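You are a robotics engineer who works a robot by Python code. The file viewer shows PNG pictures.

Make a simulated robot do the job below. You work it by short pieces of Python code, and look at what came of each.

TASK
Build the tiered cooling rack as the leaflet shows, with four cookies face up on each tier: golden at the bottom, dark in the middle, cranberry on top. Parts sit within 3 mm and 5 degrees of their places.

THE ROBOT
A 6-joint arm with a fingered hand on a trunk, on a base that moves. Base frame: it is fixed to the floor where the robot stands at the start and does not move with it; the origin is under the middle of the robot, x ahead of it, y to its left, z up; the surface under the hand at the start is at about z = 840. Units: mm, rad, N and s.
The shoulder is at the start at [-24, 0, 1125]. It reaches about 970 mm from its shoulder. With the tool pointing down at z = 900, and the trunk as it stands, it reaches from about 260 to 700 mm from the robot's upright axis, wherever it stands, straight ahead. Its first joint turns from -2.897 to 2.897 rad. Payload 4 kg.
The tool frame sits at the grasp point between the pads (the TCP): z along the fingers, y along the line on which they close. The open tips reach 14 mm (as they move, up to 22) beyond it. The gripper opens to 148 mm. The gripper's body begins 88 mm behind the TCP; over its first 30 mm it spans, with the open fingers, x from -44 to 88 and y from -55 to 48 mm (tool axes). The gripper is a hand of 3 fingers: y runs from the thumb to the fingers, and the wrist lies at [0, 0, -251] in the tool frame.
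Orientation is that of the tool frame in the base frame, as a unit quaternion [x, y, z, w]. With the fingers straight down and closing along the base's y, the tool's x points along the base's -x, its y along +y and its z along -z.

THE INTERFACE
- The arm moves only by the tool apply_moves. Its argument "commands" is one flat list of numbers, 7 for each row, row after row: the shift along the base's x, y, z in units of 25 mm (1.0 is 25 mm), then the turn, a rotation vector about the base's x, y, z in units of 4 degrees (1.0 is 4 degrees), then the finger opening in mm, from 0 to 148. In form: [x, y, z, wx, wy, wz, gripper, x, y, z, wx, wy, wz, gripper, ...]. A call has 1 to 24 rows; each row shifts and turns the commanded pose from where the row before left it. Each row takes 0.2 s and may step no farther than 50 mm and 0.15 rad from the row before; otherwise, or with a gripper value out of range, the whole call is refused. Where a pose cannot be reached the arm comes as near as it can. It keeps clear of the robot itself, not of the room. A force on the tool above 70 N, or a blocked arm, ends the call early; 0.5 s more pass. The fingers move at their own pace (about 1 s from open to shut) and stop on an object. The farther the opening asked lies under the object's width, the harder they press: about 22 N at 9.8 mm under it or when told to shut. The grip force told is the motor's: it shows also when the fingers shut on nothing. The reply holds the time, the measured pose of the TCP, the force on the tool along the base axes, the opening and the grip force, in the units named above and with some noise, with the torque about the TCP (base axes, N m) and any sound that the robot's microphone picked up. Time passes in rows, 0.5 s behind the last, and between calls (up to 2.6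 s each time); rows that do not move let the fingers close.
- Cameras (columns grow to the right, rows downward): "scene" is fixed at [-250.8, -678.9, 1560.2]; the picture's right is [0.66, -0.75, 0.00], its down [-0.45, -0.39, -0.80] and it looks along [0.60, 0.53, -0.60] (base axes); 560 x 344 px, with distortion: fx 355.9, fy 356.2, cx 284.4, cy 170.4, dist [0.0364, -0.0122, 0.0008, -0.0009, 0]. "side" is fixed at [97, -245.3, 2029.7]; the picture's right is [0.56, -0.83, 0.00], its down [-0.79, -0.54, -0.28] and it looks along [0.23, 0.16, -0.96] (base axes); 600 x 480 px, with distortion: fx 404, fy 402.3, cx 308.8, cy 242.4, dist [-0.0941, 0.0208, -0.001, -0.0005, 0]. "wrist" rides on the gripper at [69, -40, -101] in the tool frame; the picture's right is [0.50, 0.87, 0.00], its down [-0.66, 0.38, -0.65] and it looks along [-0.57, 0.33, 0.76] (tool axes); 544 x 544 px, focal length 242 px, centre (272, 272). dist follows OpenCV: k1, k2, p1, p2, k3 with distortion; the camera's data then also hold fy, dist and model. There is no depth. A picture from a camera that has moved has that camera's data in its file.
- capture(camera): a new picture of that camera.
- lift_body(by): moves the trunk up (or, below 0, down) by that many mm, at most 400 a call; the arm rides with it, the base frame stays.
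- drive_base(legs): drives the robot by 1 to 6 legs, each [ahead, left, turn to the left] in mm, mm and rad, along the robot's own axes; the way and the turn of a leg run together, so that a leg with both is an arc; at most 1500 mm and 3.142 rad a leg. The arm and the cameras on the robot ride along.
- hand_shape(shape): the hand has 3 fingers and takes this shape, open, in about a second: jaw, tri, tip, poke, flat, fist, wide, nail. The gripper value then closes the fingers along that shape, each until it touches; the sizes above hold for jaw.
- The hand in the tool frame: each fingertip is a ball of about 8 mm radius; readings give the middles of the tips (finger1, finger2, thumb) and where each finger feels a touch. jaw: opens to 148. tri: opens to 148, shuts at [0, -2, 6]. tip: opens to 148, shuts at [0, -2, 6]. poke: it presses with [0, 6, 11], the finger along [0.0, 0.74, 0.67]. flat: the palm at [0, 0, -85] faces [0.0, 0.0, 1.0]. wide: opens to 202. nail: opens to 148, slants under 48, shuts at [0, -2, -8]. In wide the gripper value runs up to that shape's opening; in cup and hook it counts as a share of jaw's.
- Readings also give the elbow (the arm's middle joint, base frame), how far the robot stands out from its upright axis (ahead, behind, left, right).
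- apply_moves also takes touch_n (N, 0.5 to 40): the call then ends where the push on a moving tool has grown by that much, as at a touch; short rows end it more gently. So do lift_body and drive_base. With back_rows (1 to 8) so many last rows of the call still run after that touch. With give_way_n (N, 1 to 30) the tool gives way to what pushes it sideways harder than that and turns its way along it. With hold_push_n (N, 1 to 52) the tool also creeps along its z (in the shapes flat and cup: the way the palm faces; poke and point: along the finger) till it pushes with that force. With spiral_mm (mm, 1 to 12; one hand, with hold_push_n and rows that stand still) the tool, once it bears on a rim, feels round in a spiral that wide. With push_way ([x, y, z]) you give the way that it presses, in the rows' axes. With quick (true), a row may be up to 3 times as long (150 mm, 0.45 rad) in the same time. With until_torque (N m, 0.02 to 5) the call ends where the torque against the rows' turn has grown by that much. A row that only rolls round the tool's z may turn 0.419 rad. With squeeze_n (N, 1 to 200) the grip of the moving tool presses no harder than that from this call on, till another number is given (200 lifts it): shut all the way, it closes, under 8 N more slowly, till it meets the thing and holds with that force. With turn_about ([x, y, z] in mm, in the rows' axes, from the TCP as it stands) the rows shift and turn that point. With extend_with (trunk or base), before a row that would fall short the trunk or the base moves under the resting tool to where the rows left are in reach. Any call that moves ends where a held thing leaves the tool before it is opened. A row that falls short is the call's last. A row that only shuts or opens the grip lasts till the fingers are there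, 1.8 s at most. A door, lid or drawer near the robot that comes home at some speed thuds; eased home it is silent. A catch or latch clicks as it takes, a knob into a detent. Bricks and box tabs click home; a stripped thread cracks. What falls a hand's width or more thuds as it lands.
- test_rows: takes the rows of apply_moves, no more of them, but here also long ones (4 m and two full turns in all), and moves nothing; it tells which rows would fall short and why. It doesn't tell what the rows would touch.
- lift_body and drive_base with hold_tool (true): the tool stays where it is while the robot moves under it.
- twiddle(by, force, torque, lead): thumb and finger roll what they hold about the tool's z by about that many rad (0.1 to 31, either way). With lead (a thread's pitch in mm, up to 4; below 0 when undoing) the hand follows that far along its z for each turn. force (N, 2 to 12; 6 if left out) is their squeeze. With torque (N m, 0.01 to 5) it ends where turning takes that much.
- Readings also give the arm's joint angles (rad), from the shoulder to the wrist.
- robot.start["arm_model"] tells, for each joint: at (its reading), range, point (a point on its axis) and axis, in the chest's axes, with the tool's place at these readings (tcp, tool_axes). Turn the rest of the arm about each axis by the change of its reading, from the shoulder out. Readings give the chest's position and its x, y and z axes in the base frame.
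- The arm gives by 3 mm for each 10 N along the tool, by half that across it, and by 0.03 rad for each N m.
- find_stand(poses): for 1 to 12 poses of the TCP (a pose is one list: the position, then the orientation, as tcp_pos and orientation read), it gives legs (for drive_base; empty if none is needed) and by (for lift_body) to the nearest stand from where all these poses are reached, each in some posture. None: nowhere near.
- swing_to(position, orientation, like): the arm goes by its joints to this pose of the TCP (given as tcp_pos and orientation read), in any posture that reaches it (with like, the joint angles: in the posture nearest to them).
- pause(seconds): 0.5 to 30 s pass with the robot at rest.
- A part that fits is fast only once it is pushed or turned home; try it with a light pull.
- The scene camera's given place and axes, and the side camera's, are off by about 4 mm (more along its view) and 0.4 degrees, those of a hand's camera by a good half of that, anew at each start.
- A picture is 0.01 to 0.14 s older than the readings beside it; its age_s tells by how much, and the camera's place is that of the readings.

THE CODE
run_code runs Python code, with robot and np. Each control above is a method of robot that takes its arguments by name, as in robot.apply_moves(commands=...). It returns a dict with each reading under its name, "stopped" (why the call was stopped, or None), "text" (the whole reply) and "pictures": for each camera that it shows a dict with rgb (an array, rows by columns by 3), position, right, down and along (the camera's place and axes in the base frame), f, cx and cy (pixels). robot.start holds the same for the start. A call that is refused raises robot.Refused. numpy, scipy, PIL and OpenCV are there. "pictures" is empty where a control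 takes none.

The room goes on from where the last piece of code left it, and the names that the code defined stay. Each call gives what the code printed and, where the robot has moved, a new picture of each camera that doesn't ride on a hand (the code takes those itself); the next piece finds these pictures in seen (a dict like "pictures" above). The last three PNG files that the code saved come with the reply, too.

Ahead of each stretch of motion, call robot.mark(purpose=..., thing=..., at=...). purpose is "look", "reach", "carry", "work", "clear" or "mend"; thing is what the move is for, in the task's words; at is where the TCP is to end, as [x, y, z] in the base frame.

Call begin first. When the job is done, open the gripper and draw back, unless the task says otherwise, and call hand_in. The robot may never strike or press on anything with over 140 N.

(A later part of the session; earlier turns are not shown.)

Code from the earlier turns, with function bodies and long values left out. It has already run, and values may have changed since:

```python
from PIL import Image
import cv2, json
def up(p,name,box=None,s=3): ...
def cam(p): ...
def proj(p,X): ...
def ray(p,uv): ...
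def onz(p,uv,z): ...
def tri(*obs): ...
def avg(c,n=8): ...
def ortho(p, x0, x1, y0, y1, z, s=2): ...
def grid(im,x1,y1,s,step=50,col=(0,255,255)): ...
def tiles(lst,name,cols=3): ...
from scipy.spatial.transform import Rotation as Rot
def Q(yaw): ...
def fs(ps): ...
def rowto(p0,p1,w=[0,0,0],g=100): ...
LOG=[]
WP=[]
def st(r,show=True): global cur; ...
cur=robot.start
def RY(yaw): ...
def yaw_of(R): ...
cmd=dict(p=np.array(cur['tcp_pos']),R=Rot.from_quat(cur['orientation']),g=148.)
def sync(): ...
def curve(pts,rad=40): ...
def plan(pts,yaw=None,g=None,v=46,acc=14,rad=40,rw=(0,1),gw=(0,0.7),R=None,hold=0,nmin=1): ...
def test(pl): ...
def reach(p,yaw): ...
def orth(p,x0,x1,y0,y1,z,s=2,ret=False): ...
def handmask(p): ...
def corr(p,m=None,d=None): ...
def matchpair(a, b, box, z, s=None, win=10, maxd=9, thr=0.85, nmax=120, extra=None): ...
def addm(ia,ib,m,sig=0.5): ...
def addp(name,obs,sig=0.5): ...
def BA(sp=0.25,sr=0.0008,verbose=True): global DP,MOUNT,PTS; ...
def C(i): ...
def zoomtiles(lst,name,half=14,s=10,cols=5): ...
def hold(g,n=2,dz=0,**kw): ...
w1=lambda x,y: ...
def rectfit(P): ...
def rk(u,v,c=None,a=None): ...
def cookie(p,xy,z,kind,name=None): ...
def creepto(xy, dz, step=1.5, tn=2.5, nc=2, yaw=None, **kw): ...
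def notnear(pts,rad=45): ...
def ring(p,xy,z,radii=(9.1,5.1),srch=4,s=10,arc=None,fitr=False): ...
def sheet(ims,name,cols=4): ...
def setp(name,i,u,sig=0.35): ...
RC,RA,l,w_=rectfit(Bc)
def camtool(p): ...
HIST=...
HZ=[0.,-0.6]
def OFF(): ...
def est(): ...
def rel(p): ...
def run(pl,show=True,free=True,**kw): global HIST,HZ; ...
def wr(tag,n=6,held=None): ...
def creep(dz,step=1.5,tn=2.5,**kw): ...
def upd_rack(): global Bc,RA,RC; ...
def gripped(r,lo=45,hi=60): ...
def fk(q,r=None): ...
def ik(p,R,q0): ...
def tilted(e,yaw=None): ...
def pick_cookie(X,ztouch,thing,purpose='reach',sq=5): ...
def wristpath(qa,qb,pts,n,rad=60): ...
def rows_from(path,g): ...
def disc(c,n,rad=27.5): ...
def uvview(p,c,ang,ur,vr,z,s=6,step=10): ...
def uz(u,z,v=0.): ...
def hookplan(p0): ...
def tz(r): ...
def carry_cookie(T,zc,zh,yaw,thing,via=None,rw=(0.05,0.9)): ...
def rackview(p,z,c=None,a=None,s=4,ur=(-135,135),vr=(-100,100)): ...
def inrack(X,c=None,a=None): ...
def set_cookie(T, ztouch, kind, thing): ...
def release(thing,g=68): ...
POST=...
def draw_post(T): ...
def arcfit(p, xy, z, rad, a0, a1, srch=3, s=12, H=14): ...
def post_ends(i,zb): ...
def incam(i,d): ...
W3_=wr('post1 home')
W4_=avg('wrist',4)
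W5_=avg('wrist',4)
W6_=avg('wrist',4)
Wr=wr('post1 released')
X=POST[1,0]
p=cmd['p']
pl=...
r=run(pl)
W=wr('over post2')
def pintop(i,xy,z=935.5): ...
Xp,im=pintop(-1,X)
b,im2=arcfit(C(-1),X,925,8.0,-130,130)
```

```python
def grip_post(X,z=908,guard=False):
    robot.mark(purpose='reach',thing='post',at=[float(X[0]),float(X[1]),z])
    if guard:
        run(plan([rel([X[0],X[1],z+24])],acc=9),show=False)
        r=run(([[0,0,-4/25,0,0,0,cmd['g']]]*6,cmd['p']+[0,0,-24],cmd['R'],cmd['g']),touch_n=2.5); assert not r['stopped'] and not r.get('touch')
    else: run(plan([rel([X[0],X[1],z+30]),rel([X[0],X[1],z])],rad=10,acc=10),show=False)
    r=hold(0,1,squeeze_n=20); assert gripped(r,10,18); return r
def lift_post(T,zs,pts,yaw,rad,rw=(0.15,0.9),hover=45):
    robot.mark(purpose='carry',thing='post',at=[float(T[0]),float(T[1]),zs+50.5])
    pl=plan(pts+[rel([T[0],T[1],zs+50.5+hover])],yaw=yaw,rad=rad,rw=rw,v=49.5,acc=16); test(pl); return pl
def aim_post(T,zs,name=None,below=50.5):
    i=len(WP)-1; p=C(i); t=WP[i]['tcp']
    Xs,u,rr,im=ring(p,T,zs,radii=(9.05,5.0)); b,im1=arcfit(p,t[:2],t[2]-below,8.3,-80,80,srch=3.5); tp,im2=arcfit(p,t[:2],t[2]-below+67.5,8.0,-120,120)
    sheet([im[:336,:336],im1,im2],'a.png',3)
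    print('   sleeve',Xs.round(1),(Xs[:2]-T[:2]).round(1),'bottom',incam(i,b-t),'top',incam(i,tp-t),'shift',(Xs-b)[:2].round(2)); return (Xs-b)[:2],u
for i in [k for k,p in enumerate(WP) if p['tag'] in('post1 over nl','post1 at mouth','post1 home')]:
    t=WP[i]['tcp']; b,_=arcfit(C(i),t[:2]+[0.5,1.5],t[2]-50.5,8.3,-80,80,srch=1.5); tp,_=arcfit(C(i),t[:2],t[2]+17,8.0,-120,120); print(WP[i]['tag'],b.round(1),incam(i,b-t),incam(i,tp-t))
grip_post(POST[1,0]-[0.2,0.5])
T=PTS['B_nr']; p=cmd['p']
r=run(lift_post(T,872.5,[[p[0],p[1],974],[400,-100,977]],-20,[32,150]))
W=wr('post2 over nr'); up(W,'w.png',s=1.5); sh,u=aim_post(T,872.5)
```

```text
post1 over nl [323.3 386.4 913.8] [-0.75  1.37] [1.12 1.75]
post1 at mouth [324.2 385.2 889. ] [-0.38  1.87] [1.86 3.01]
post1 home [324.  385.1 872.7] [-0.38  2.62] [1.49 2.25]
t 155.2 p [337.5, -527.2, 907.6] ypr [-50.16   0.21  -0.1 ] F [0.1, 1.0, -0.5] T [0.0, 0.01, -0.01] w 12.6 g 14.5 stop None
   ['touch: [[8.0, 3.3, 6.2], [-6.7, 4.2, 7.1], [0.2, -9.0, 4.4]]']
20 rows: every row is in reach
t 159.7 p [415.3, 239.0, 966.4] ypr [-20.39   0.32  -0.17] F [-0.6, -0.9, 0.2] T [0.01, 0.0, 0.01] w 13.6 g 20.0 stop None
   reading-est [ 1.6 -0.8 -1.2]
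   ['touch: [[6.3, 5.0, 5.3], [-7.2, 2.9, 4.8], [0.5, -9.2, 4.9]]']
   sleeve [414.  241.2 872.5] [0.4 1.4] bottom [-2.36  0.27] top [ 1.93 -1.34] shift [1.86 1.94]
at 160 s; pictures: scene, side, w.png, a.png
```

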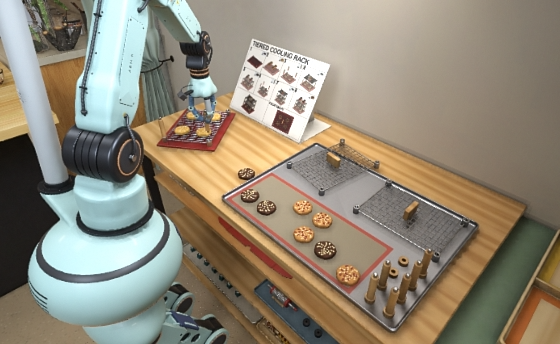

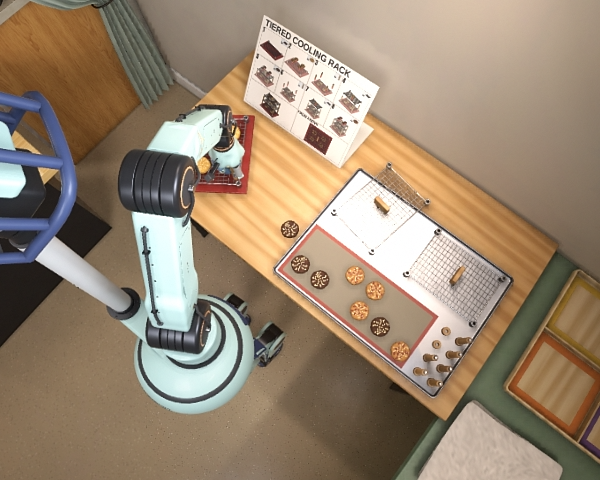

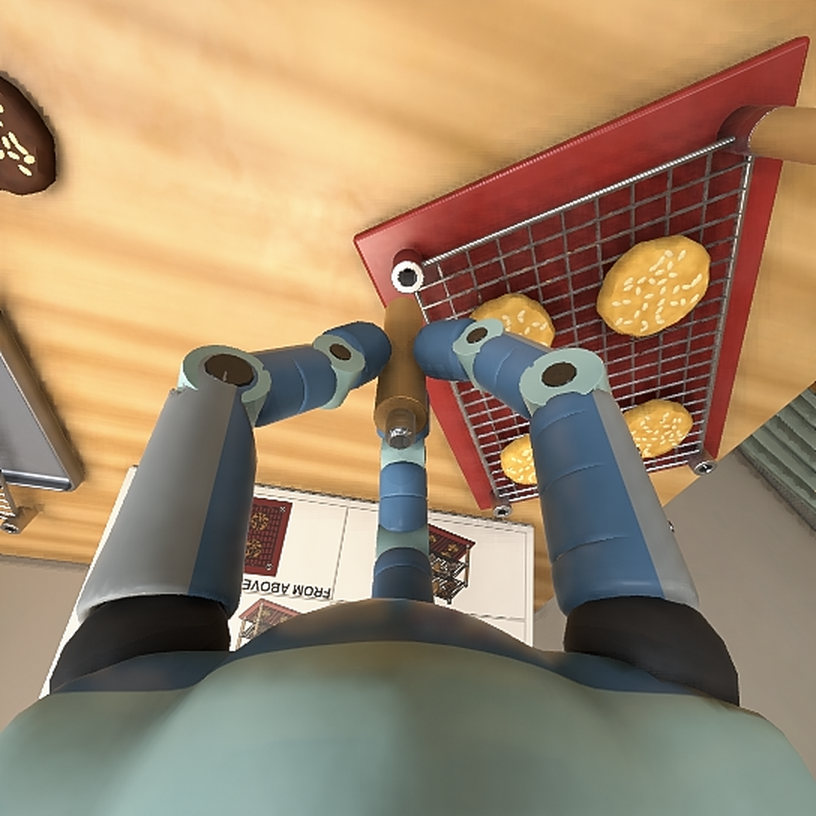

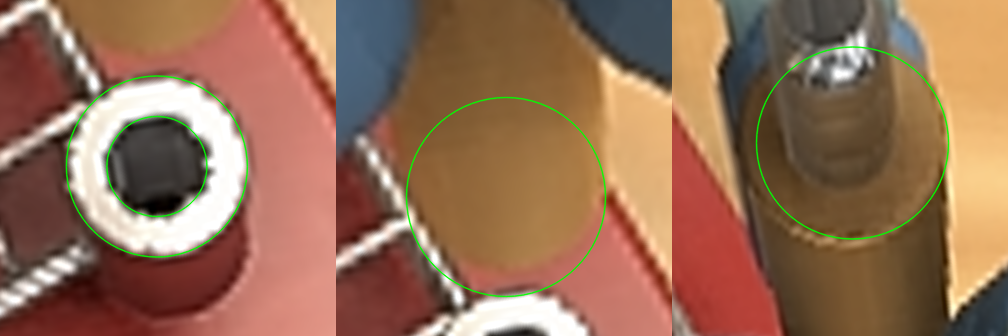

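```python
def footfit(p,xy,z,rad=8.3,srch=4,s=12,H=15):
    im,uv,P3=orth(p,xy[0]-H,xy[0]+H,xy[1]-H,xy[1]+H,z,s,True)
    L=cv2.GaussianBlur(np.log(im.astype(np.float32)+12),(0,0),1.5)
    f=np.stack([L.mean(2),3*(L[...,0]-L[...,1]),2*(L[...,1]-L[...,2])],-1).astype(np.float32)
    d=p['position'][:2]-np.array(xy[:2]); th=np.arctan2(-d[0],-d[1])+np.radians(np.arange(-84,85,4)); c_,s_=np.cos(th),np.sin(th)
    def smp(x,r): return cv2.remap(f,(x[0]+r*s*c_).astype(np.float32)[None],(x[1]+r*s*s_).astype(np.float32)[None],cv2.INTER_LINEAR)[0]
    def score(x):
        ref=smp(x,rad-3.2); n=lambda r:np.minimum(np.linalg.norm(smp(x,r)-ref,axis=1),0.6)
        return (n(rad+0.55)-n(rad-0.55)-0.7*n(rad-1.5)).mean()
    g=np.arange(-srch*s,srch*s+1,1.5)+H*s; x=max(((a,b) for a in g for b in g),key=score)
    im=im.copy(); cv2.circle(im,(int(x[0]*8),int(x[1]*8)),int(rad*s*8),(0,255,0),1,cv2.LINE_AA,3)
    return np.array([xy[0]+H-x[1]/s,xy[1]+H-x[0]/s,z]),im[12:348,12:348]
def aim_post(T,zs,below=50.5):
    i=len(WP)-1; p=C(i); t=WP[i]['tcp']
    Xs,u,rr,im=ring(p,T,zs,radii=(9.05,5.0)); b,im1=footfit(p,t[:2],t[2]-below); tp,im2=arcfit(p,t[:2],t[2]-below+67.5,8.0,-120,120,srch=3.5)
    sheet([im[:336,:336],im1,im2],'a.png',3)
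    print('   sleeve',Xs.round(1),(Xs[:2]-T[:2]).round(1),'bottom',incam(i,b-t),'top',incam(i,tp-t),'shift',(Xs-b)[:2].round(2)); return (Xs-b)[:2],u
ims=[]
for i in [k for k,p in enumerate(WP) if p['tag'] in('post1 over nl','post1 at mouth','post1 home','post1 released')]:
    t=WP[i]['tcp']; b,im=footfit(C(i),t[:2],t[2]-50.5); ims.append(im); print(WP[i]['tag'],b.round(1),incam(i,b-t))
sheet(ims,'b.png')
sh,u=aim_post(T,872.5)
```

```text
post1 over nl [324.5 386.7 913.8] [0.37 1.63]
post1 at mouth [325.1 385.  889. ] [0.49 1.63]
post1 home [325.2 385.  872.7] [0.87 2.5 ]
post1 released [325.5 384.9 871.3] [1.87 2.13]
   sleeve [414.  241.2 872.5] [0.4 1.4] bottom [ 0.23 -0.16] top [ 1.93 -1.34] shift [-0.76  1.94]
at 160 s; pictures: b.png, a.png
```

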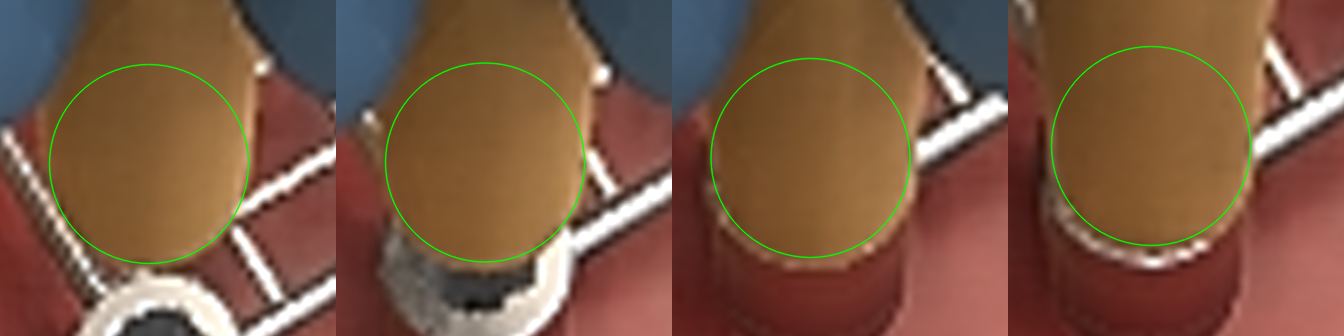

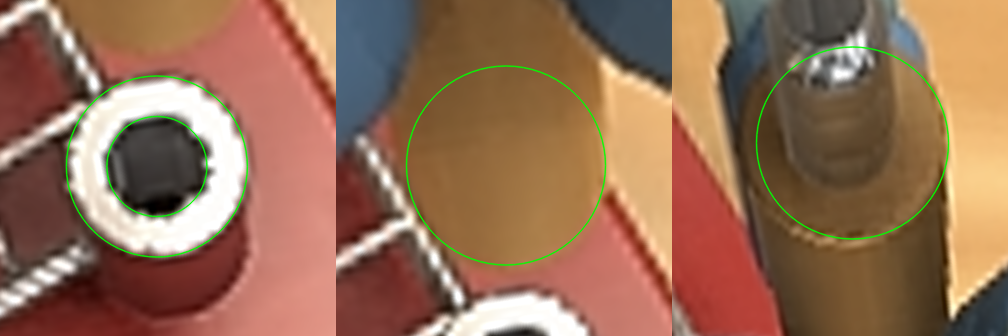

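```python
def insert_post(sh,zs,below=50.5):
    a=np.radians(yaw_of(cmd['R'])+30); sh=np.array(sh)+0.35*np.array([np.cos(a),np.sin(a)]); assert np.linalg.norm(sh)<5
    seat=zs+below; q=cmd['p']+np.r_[sh,0]; q[2]=rel([0,0,seat+14])[2]
    robot.mark(purpose='carry',thing='post',at=[float(x) for x in np.r_[(q+OFF())[:2],seat]])
    run(plan([q+[0,0,10],q],rad=8,acc=9),show=False)
    r=creep(-20,step=1.7,tn=5); print('   above seat by',round(r['tcp_pos'][2]-seat,1))
    W=wr('post seated'); up(W,'b.png',(200,135,340,320),5)
    return r,(r['stopped'] is not None and abs(r['tcp_pos'][2]-seat)<3)
r,ok=insert_post(sh,872.5); print(ok)
```

```text
t 163.5 p [412.6, 241.3, 923.8] ypr [-20.39   0.34  -0.06] F [0.4, 0.1, 1.0] T [-0.01, 0.0, -0.02] w 14.0 g 19.6 stop stopped in row 11: the force on the tool changed by as much as was asked; the commanded pose now lies on the row's line, as far along as the tool got
   above seat by 0.8
True
at 164 s; pictures: scene, side, b.png
```

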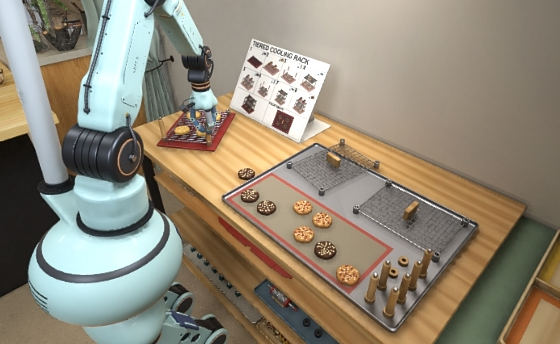

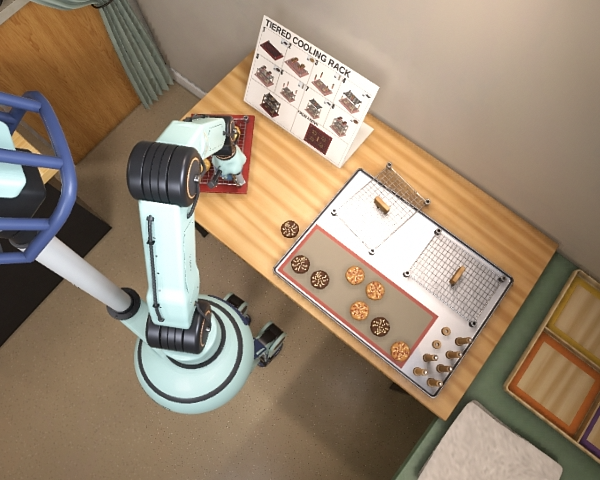

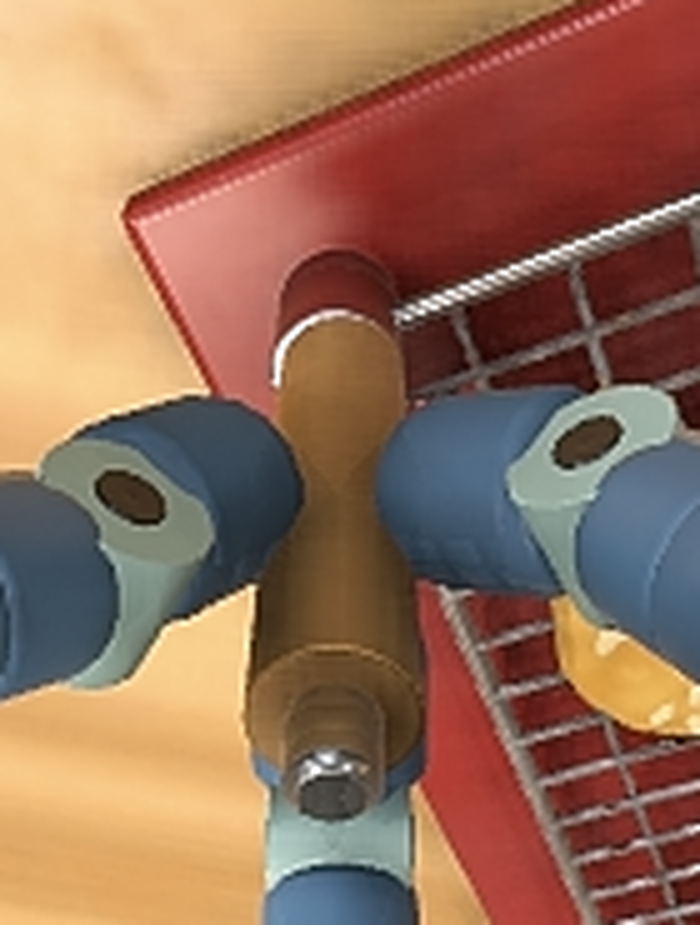

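```python
def leave_post():
    robot.mark(purpose='clear',thing='post',at=(est()+[0,0,65]).tolist())
    run(([[0]*6+[36]],cmd['p'],cmd['R'],36.),show=False)
    W=wr('post released'); return W
def to_post(X,yaw,via,g=33,up_=66):
    robot.mark(purpose='reach',thing='post',at=[float(X[0]),float(X[1]),908]); p=cmd['p']
    pl=plan([p+[0,0,up_]]+via+[rel([X[0],X[1],980]),rel([X[0],X[1],958])],yaw=yaw,g=g,rad=[16]+[150]*len(via)+[18],rw=(0.15,0.9),gw=(0.2,0.6),v=49.5,acc=17); test(pl); r=run(pl)
    W=wr('over post'); Xp,im=pintop(-1,X); b,im2=arcfit(C(-1),X,925,8.0,-130,130); print('   post seen at',(Xp[:2]-X).round(1),(b[:2]-X).round(1)); return Xp[:2]
Wr=leave_post(); up(Wr,'a.png',(190,130,350,330),4)
Xp=to_post(POST[1,1],-64.5,[],g=32); up(WP[-1],'w.png',s=1.5)
```

```text
21 rows: every row is in reach
t 169.1 p [332.8, -571.4, 955.9] ypr [-6.452e+01  4.100e-01  1.000e-02] F [0.4, 0.5, 0.0] T [-0.02, 0.0, -0.02] w 31.2 g 0.0 stop None
   reading-est [ 0.4  1.9 -1.1]
   post seen at [ 0.9 -2. ] [ 0.5 -2.2]
at 169 s; pictures: scene, side, a.png, w.png
```

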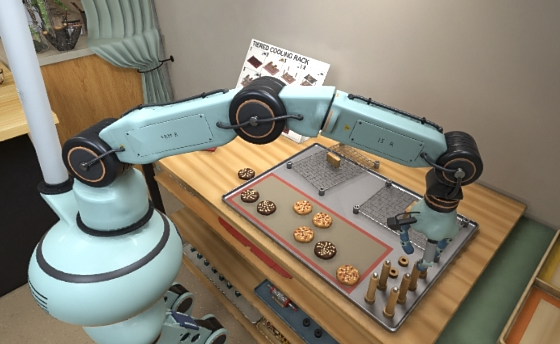

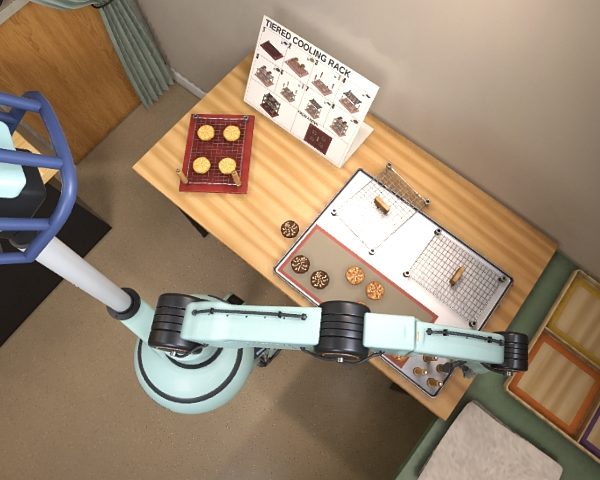

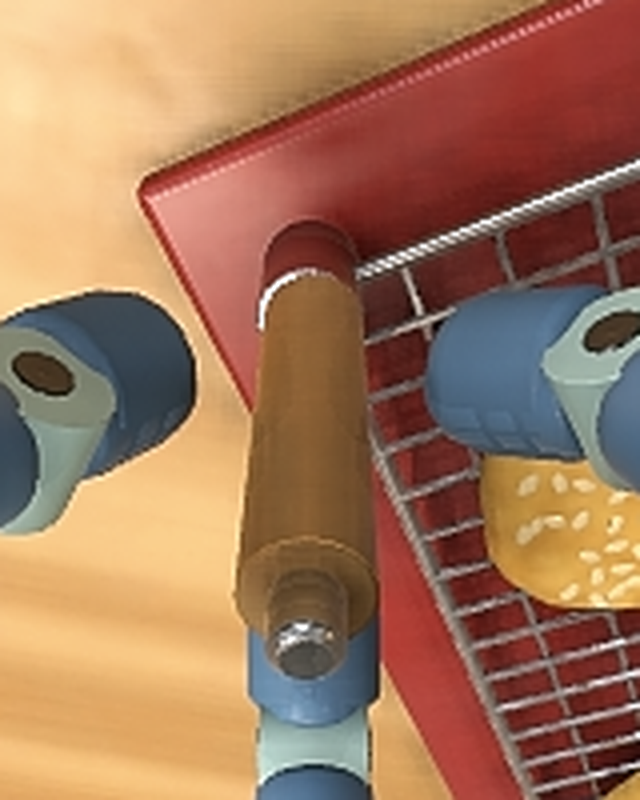

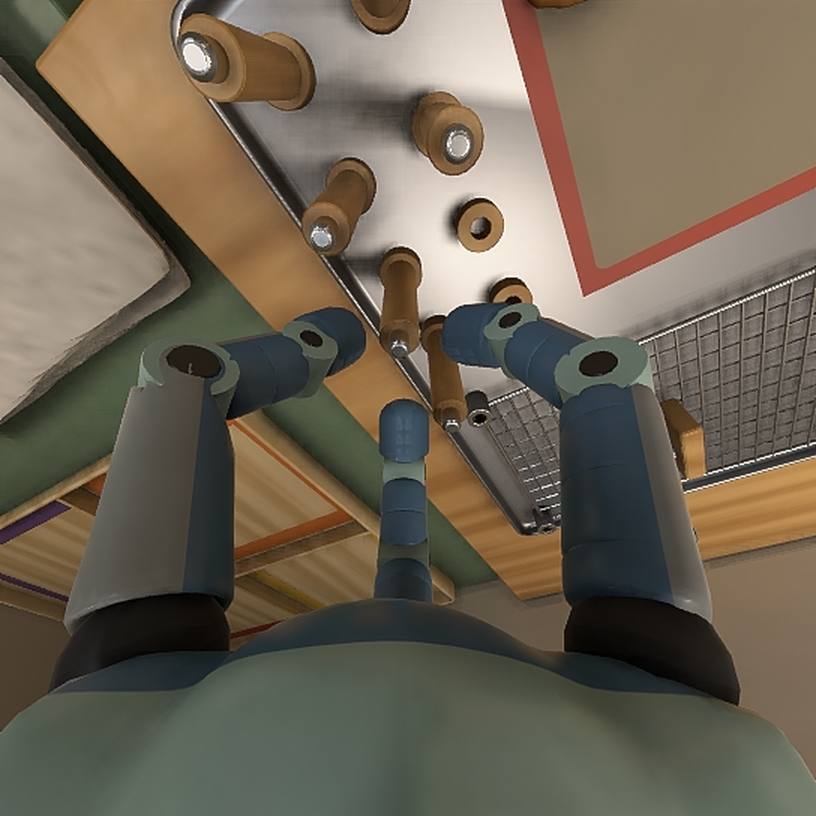

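```python
def seen_target(Xp,latoff=1.3):
    # place to give rel() so that the hand's middle comes over what the last picture showed at Xp
    a=np.radians(yaw_of(cmd['R'])+120); d=np.array(Xp[:2])-latoff*np.array([np.cos(a),np.sin(a)])-WP[-1]['tcp'][:2]; print('   correct by',d.round(1)); assert np.linalg.norm(d)<6
    return est()[:2]+d
grip_post(seen_target(Xp),guard=True)
T=PTS['B_fl']; robot.mark(purpose='carry',thing='post',at=[float(T[0]),float(T[1]),923]); p=cmd['p']
pl=plan([[p[0],p[1],968],[400,-400,980],[535,-60,990],[545,150,1010]],yaw=-30,rad=[22,100,100],rw=(0.25,1),v=49.5,acc=15); test(pl); r=run(pl)
print(r['robot x, y, heading'],r['chest position'])
```

```text
correct by [-0.3 -3.5]
t 171.7 p [331.5, -576.8, 907.8] ypr [-6.452e+01  4.100e-01  1.000e-02] F [-1.1, -0.2, 0.3] T [-0.02, 0.0, 0.0] w 31.2 g 0.1 stop None
   reading-est [-0.6  0.1 -0.3]
t 173.1 p [331.6, -576.9, 908.1] ypr [-6.452e+01  2.500e-01 -3.000e-02] F [0.8, 0.3, -0.1] T [0.02, 0.02, -0.02] w 12.9 g 20.0 stop None
   ['touch: [[7.6, 4.9, 6.5], [-8.7, 4.2, 5.3], [-0.1, -6.7, 4.9]]']
20 rows: every row is in reach
t 177.6 p [545.5, 151.8, 1008.7] ypr [-30.13  -0.14  -0.08] F [-0.4, 0.3, -0.4] T [0.0, 0.02, 0.02] w 13.0 g 20.6 stop None
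   reading-est [-1.7  0.  -0.3]
   ['touch: [[7.2, 2.5, 4.9], [-9.4, 7.9, 4.7], [0.0, -6.3, 5.0]]']
[18.9, 28.3, -0.035] [-33.3, 35.0, 1130.0]
at 178 s; pictures: scene, side
```

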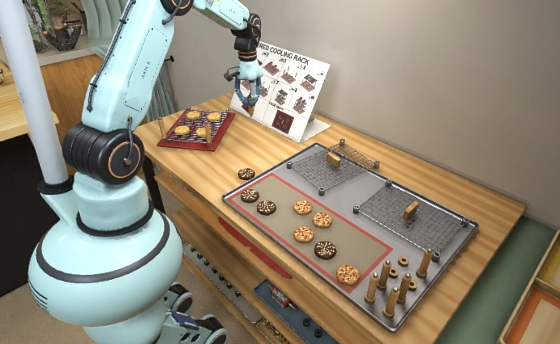

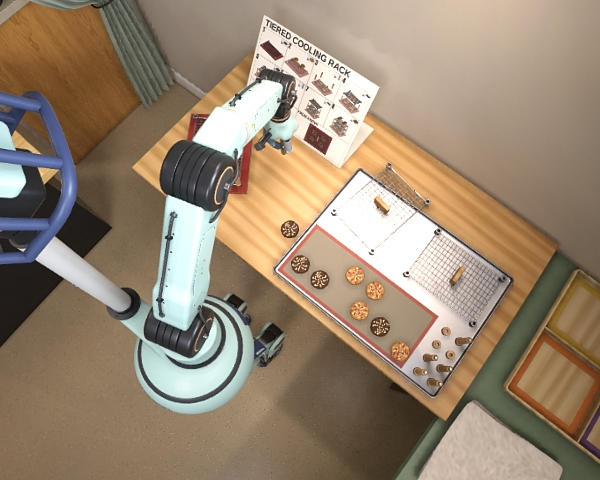

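```python
def drive(legs):
    global HIST,HZ
    e0=est(); c0=np.array(cur['chest position']); h0=np.arctan2(cur['chest axes'][0][1],cur['chest axes'][0][0])
    r=st(robot.drive_base(legs=legs)); c1=np.array(r['chest position']); h1=np.arctan2(r['chest axes'][0][1],r['chest axes'][0][0])
    dR=Rot.from_euler('z',h1-h0); e1=c1+dR.apply(e0-c0); print('   base',r['robot x, y, heading'],'chest',c1,'reading-pred',(np.array(r['tcp_pos'])-e1).round(1))
    cmd['p']=e1; cmd['R']=dR*cmd['R']; d=np.array(r['tcp_pos'])-e1; HIST=[np.zeros(2)]*2+[d[:2]]; HZ=[0.,0.,d[2]]
    return r
robot.mark(purpose='carry',thing='post',at=[float(T[0]),float(T[1]),923])
r=drive([[0,50,0]]); assert not r['stopped']
r=run(lift_post(T,872.5,[[548,420,995]],-15,[80],rw=(0,0.9))); print(r['joint angles'])
W=wr('post3 over fl'); up(W,'w.png',s=1.5); sh,u=aim_post(T,872.5)
```

```text
t 179.6 p [547.3, 175.3, 1009.1] ypr [-3.038e+01 -1.100e-01  3.000e-02] F [0.9, -0.4, 0.2] T [0.01, -0.01, 0.01] w 4.4 g 18.1 stop stopped in leg 1: the held thing left the tool; the commanded pose is now the measured one
   base [19.3, 55.1, -0.035] chest [ -33.1   60.3 1128.4] reading-pred [-0.1 -1.8  1.7]
Traceback (most recent call last):
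  File "code69", line 9, in <module>
    r=drive([[0,50,0]]); assert not r['stopped']
                                ^^^^^^^^^^^^^^^^
AssertionError
at 180 s; pictures: scene, side
```

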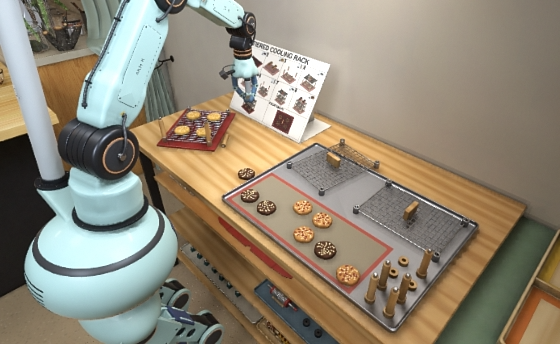

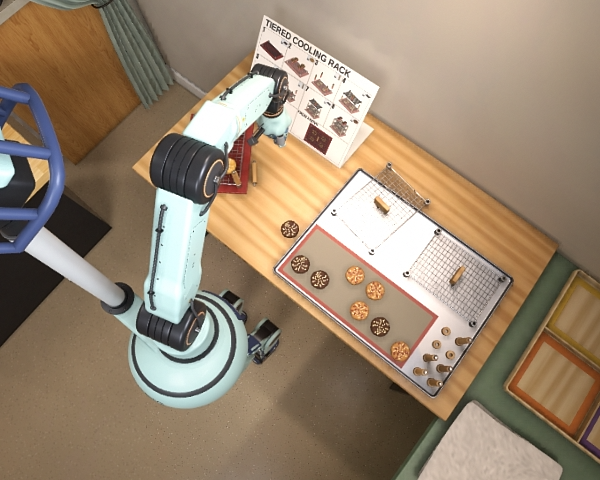

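```python
print(cur['text'])
S=avg('scene',12); D=avg('side',12); W=wr('after post drop')
up(W,'w.png',s=2); tiles([(S,(150,95,260,165),8),(D,(200,135,290,205),8)],'a.png',2)
for l in LOG[-4:]: print(l['time_s'],l['fingertips'],l.get('touch'),l['width'])
```

```text
time_s: 179.6
tcp_pos: [547.3, 175.3, 1009.1]
orientation: [0.262, 0.965, 0.0, 0.001]
contact_force: [0.9, -0.4, 0.2]
wrist_torque: [0.01, -0.01, 0.01]
width: 4.4
gripper_force: 18.1
shape: jaw
fingertips: [[-6.5, 6.9, -1.8], [-10.8, -6.3, 2.9], [0.1, -0.9, 1.2]]
joint angles: [-0.258, 0.49, 0.0, 1.503, -0.042, 1.019, -0.801]
elbow: [240.0, 103.5, 1408.2]
trunk travel left (down, up): [-275.0, 42.0]
robot x, y, heading: [19.3, 55.1, -0.035]
stands out: [575.0, 278.0, 353.0, 260.0]
chest position: [-33.1, 60.3, 1128.4]
chest axes: [[0.9905, -0.0365, -0.1322], [0.0368, 0.9993, -0.0001], [0.1321, -0.0047, 0.9912]]
heard: thud
stops so far: 1
stopped in leg 1: the held thing left the tool; the commanded pose is now the measured one
171.7 [[21.1, 12.3, 5.7], [-21.0, 11.4, 5.9], [0.3, -23.4, 5.6]] None 31.2
173.1 [[10.2, 7.1, 5.4], [-11.6, 7.7, 5.7], [-0.4, -12.4, 5.3]] [[7.6, 4.9, 6.5], [-8.7, 4.2, 5.3], [-0.1, -6.7, 4.9]] 12.9
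177.6 [[12.5, 1.8, 4.1], [-13.2, 9.4, 5.7], [-0.3, -11.3, 4.4]] [[7.2, 2.5, 4.9], [-9.4, 7.9, 4.7], [0.0, -6.3, 5.0]] 13.0
179.6 [[-6.5, 6.9, -1.8], [-10.8, -6.3, 2.9], [0.1, -0.9, 1.2]] None 4.4
at 180 s; pictures: w.png, a.png
```

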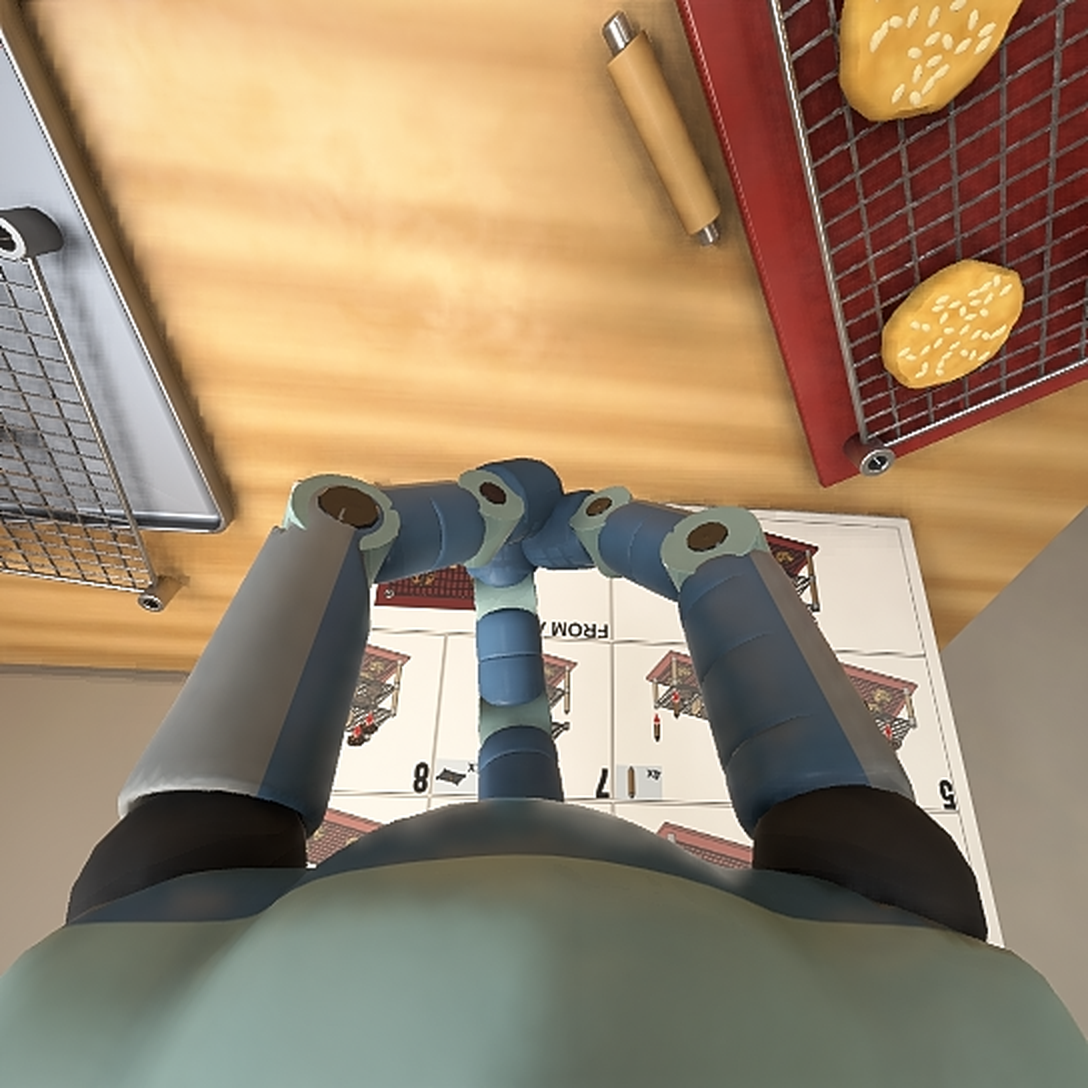

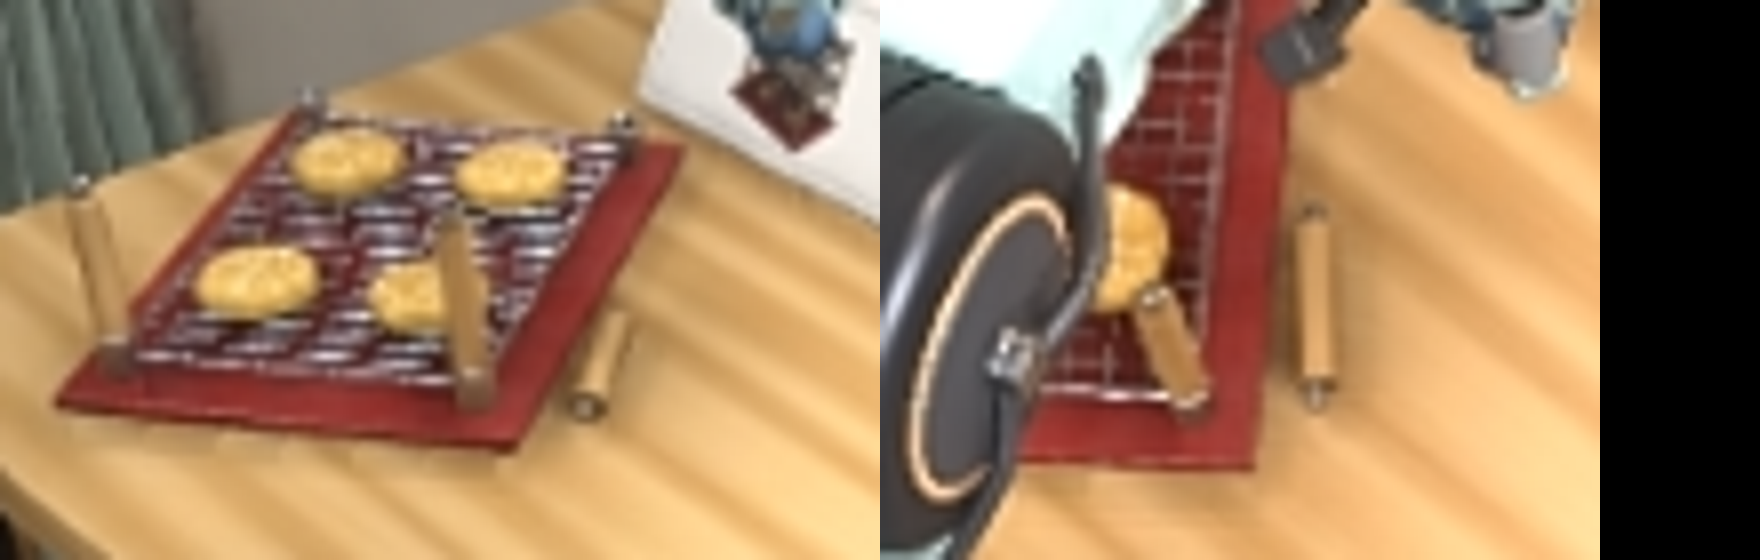

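```python
sync(); HIST=[np.zeros(2)]; HZ=[0.]; cmd['g']=0.
Rexact=cmd['R']
X,u,rr,im=ring(C(-1),PTS['B_fr'],872.5,radii=(9.05,5.0)); print('B_fr',X.round(1),(X-PTS['B_fr']).round(1))
Image.fromarray(uvview(C(-1),RC,RA,(-150,0),(-165,-85),848.3,s=8)).rotate(-90,expand=True).save('a.png')
Image.fromarray(rackview(C(-1),863.5,vr=(-170,30))).save('b.png')
```

```text
B_fr [618.6 367.4 872.5] [ 0.6  1.6 -1.1]
at 180 s; pictures: a.png, b.png
```

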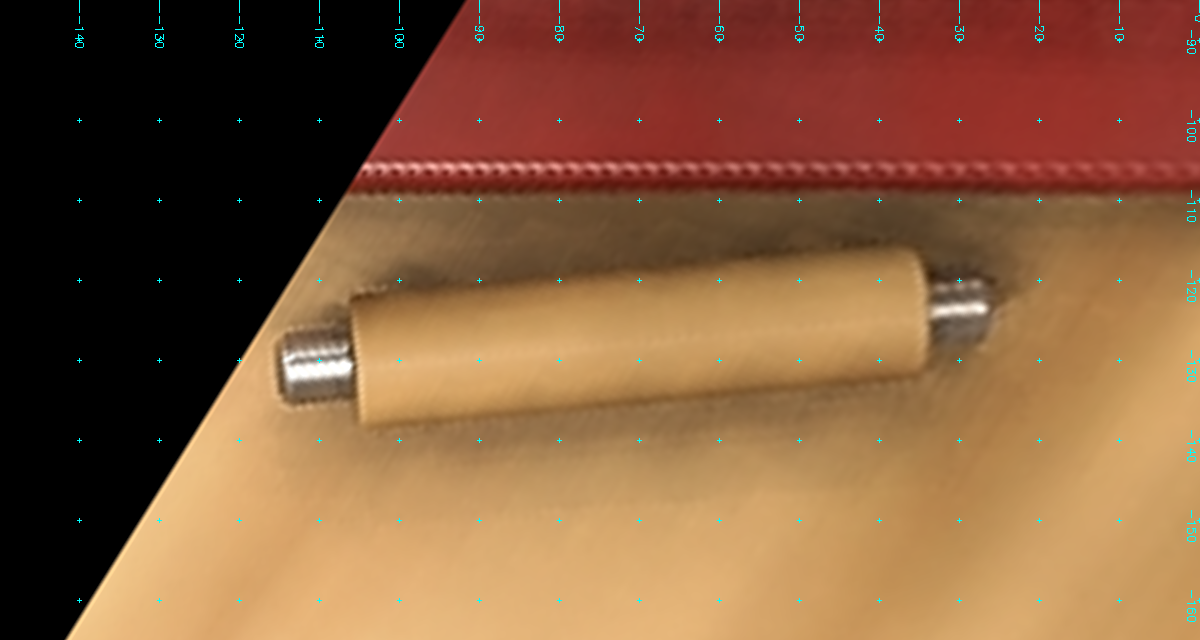

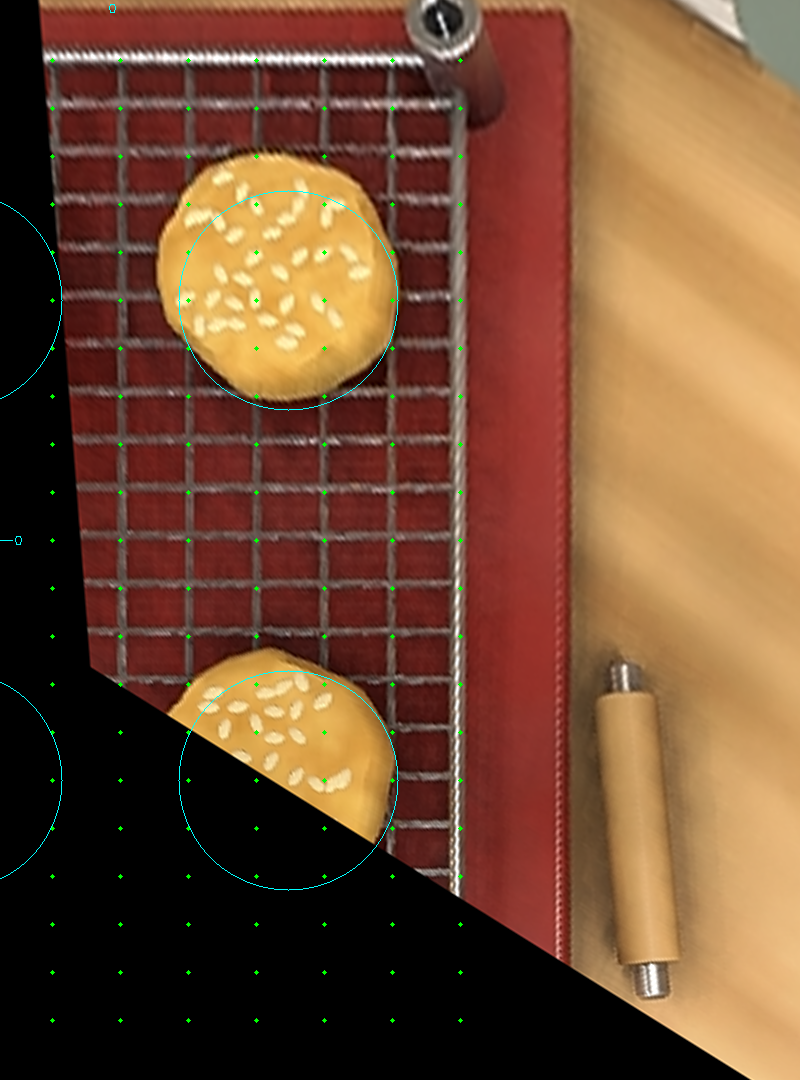

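```python
PA=RA+5.0; YP=PA-180
Pc=rk(-59.5,-126.2-0.5); ex=np.array([np.cos(np.radians(PA)),np.sin(np.radians(PA))]); et=np.array([-ex[1],ex[0]])
P0=Pc+et*(17.4-30)
robot.mark(purpose='mend',thing='fallen post',at=[P0[0],P0[1],864.5])
pl=plan([rel([P0[0],P0[1],950]),rel([P0[0],P0[1],888])],yaw=YP,g=44,rad=45,rw=(0,0.85),gw=(0,0.15),hold=1); test(pl); r=run(pl); print(r['fingertips'])
W=wr('over fallen post'); up(W,'w.png',s=2)
im=uvview(C(-1),RC,RA,(-130,10),(-175,-85),848.2,s=8)
for t in W['tcp']+W['Rt'].apply(W['tips']):
    u,v=inrack(t); cv2.circle(im,(int((-85-v)*8),int((10-u)*8)),78,(0,255,0),1)
Image.fromarray(im).rotate(-90,expand=True).save('a.png')
```

```text
20 rows: every row is in reach
t 183.8 p [495.2, 225.8, 886.7] ypr [-1.4328e+02  1.1000e-01  4.0000e-02] F [0.3, -0.1, 0.5] T [0.01, 0.05, 0.01] w 43.6 g 0.0 stop None
   reading-est [ 0.4  0.  -0.6]
[[26.5, 15.0, 6.3], [-26.3, 15.2, 6.4], [-0.3, -30.4, 6.7]]
at 184 s; pictures: scene, side, w.png, a.png
```

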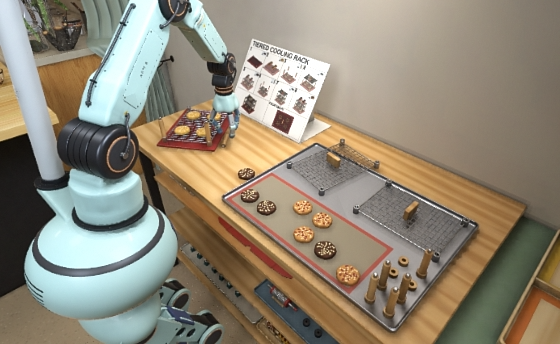

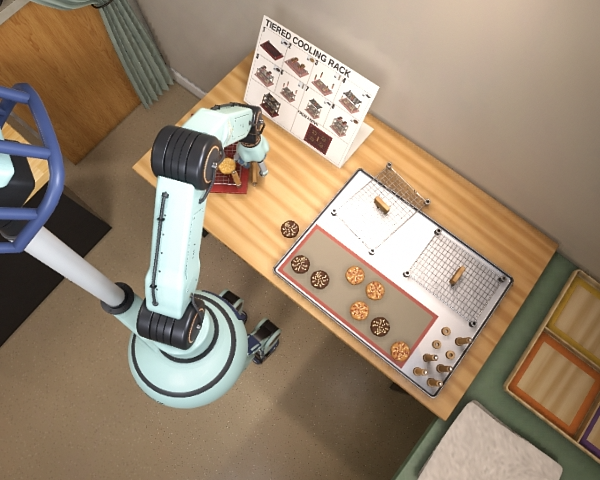

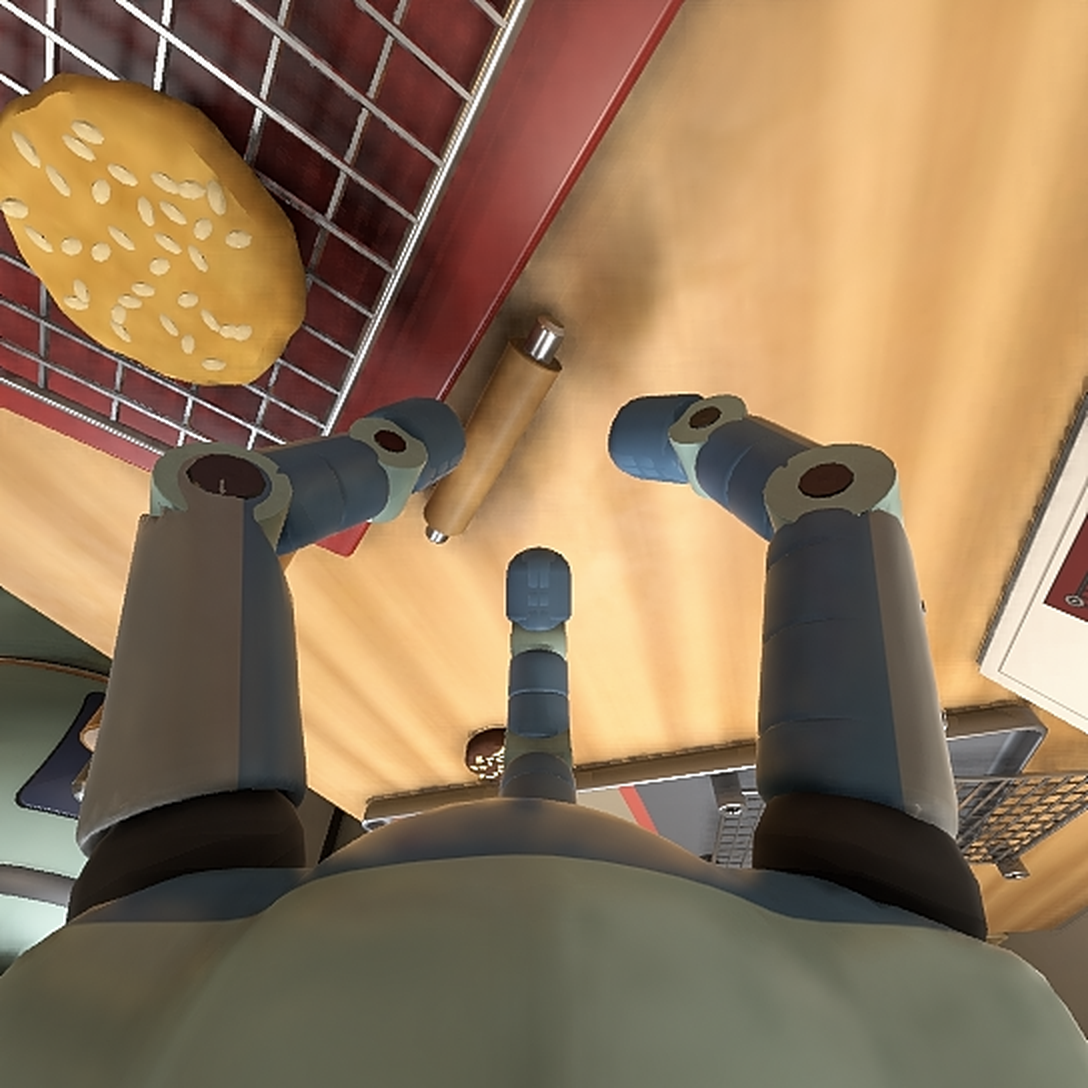

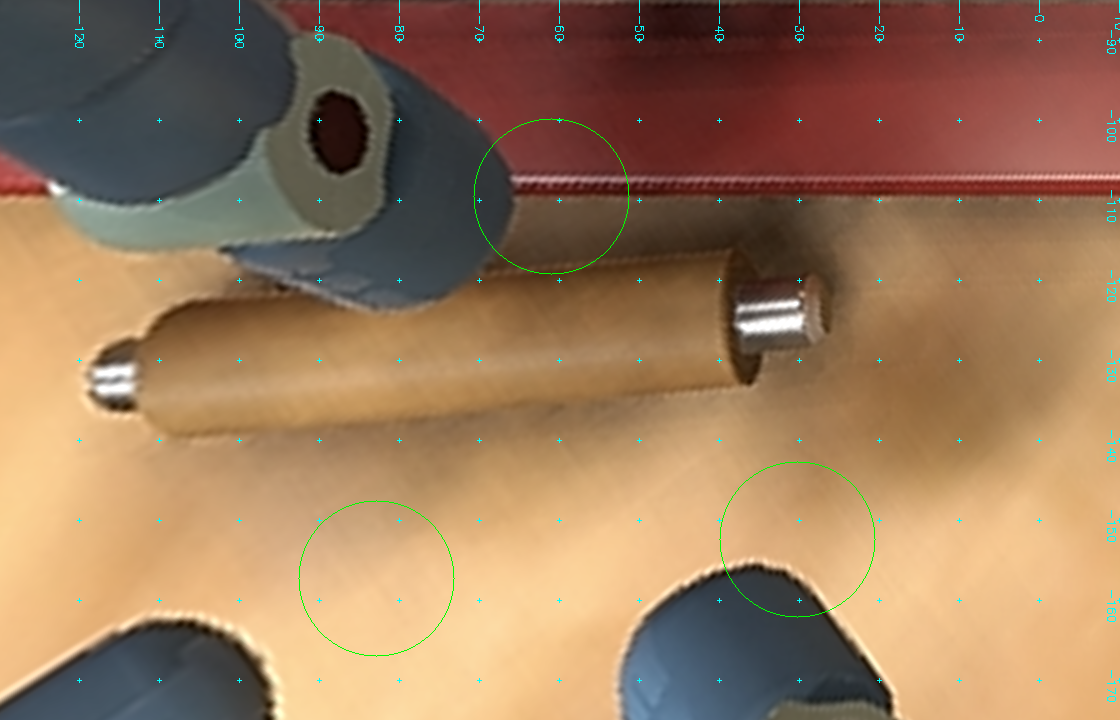

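```python
robot.mark(purpose='mend',thing='fallen post',at=np.r_[P0-et*12,855.5].tolist())
q=est(); q[:2]+=-ex*1.5-et*0.5; q[2]=867
run(plan([rel(q)],acc=8),show=False)
pts=[(1.5,865.8),(3,865),(4.5,864.2),(6,863.3),(7.5,862.2),(9,860.8),(10.5,859.6),(12,858.8)]
rows=[];p=cmd['p'].copy()
for s_,z in pts:
    t=rel(np.r_[q[:2]-et*s_,z]); rows.append(list((t-p)/25)+[0,0,0,44]); p=t
r=run((rows,p,cmd['R'],44.),touch_n=6); print(r.get('touch'))
def lyingview():
    W=wr('at fallen post'); im=uvview(C(-1),RC,RA,(-130,10),(-185,-95),848.0,s=8)
    for t in W['tcp']+W['Rt'].apply(W['tips']):
        u,v=inrack(t); cv2.circle(im,(int((-95-v)*8),int((10-u)*8)),78,(0,255,0),1)
    Image.fromarray(im).rotate(-90,expand=True).save('a.png'); up(W,'w.png',s=1.5)
lyingview()
```

```text
t 186.7 p [500.5, 214.3, 859.0] ypr [-1.4328e+02  4.0000e-02 -1.1000e-01] F [-1.0, 0.0, -0.3] T [0.05, -0.01, 0.01] w 43.1 g 0.1 stop None
   reading-est [-0.4 -0.4  0.2]
None
at 187 s; pictures: scene, side, a.png, w.png
```

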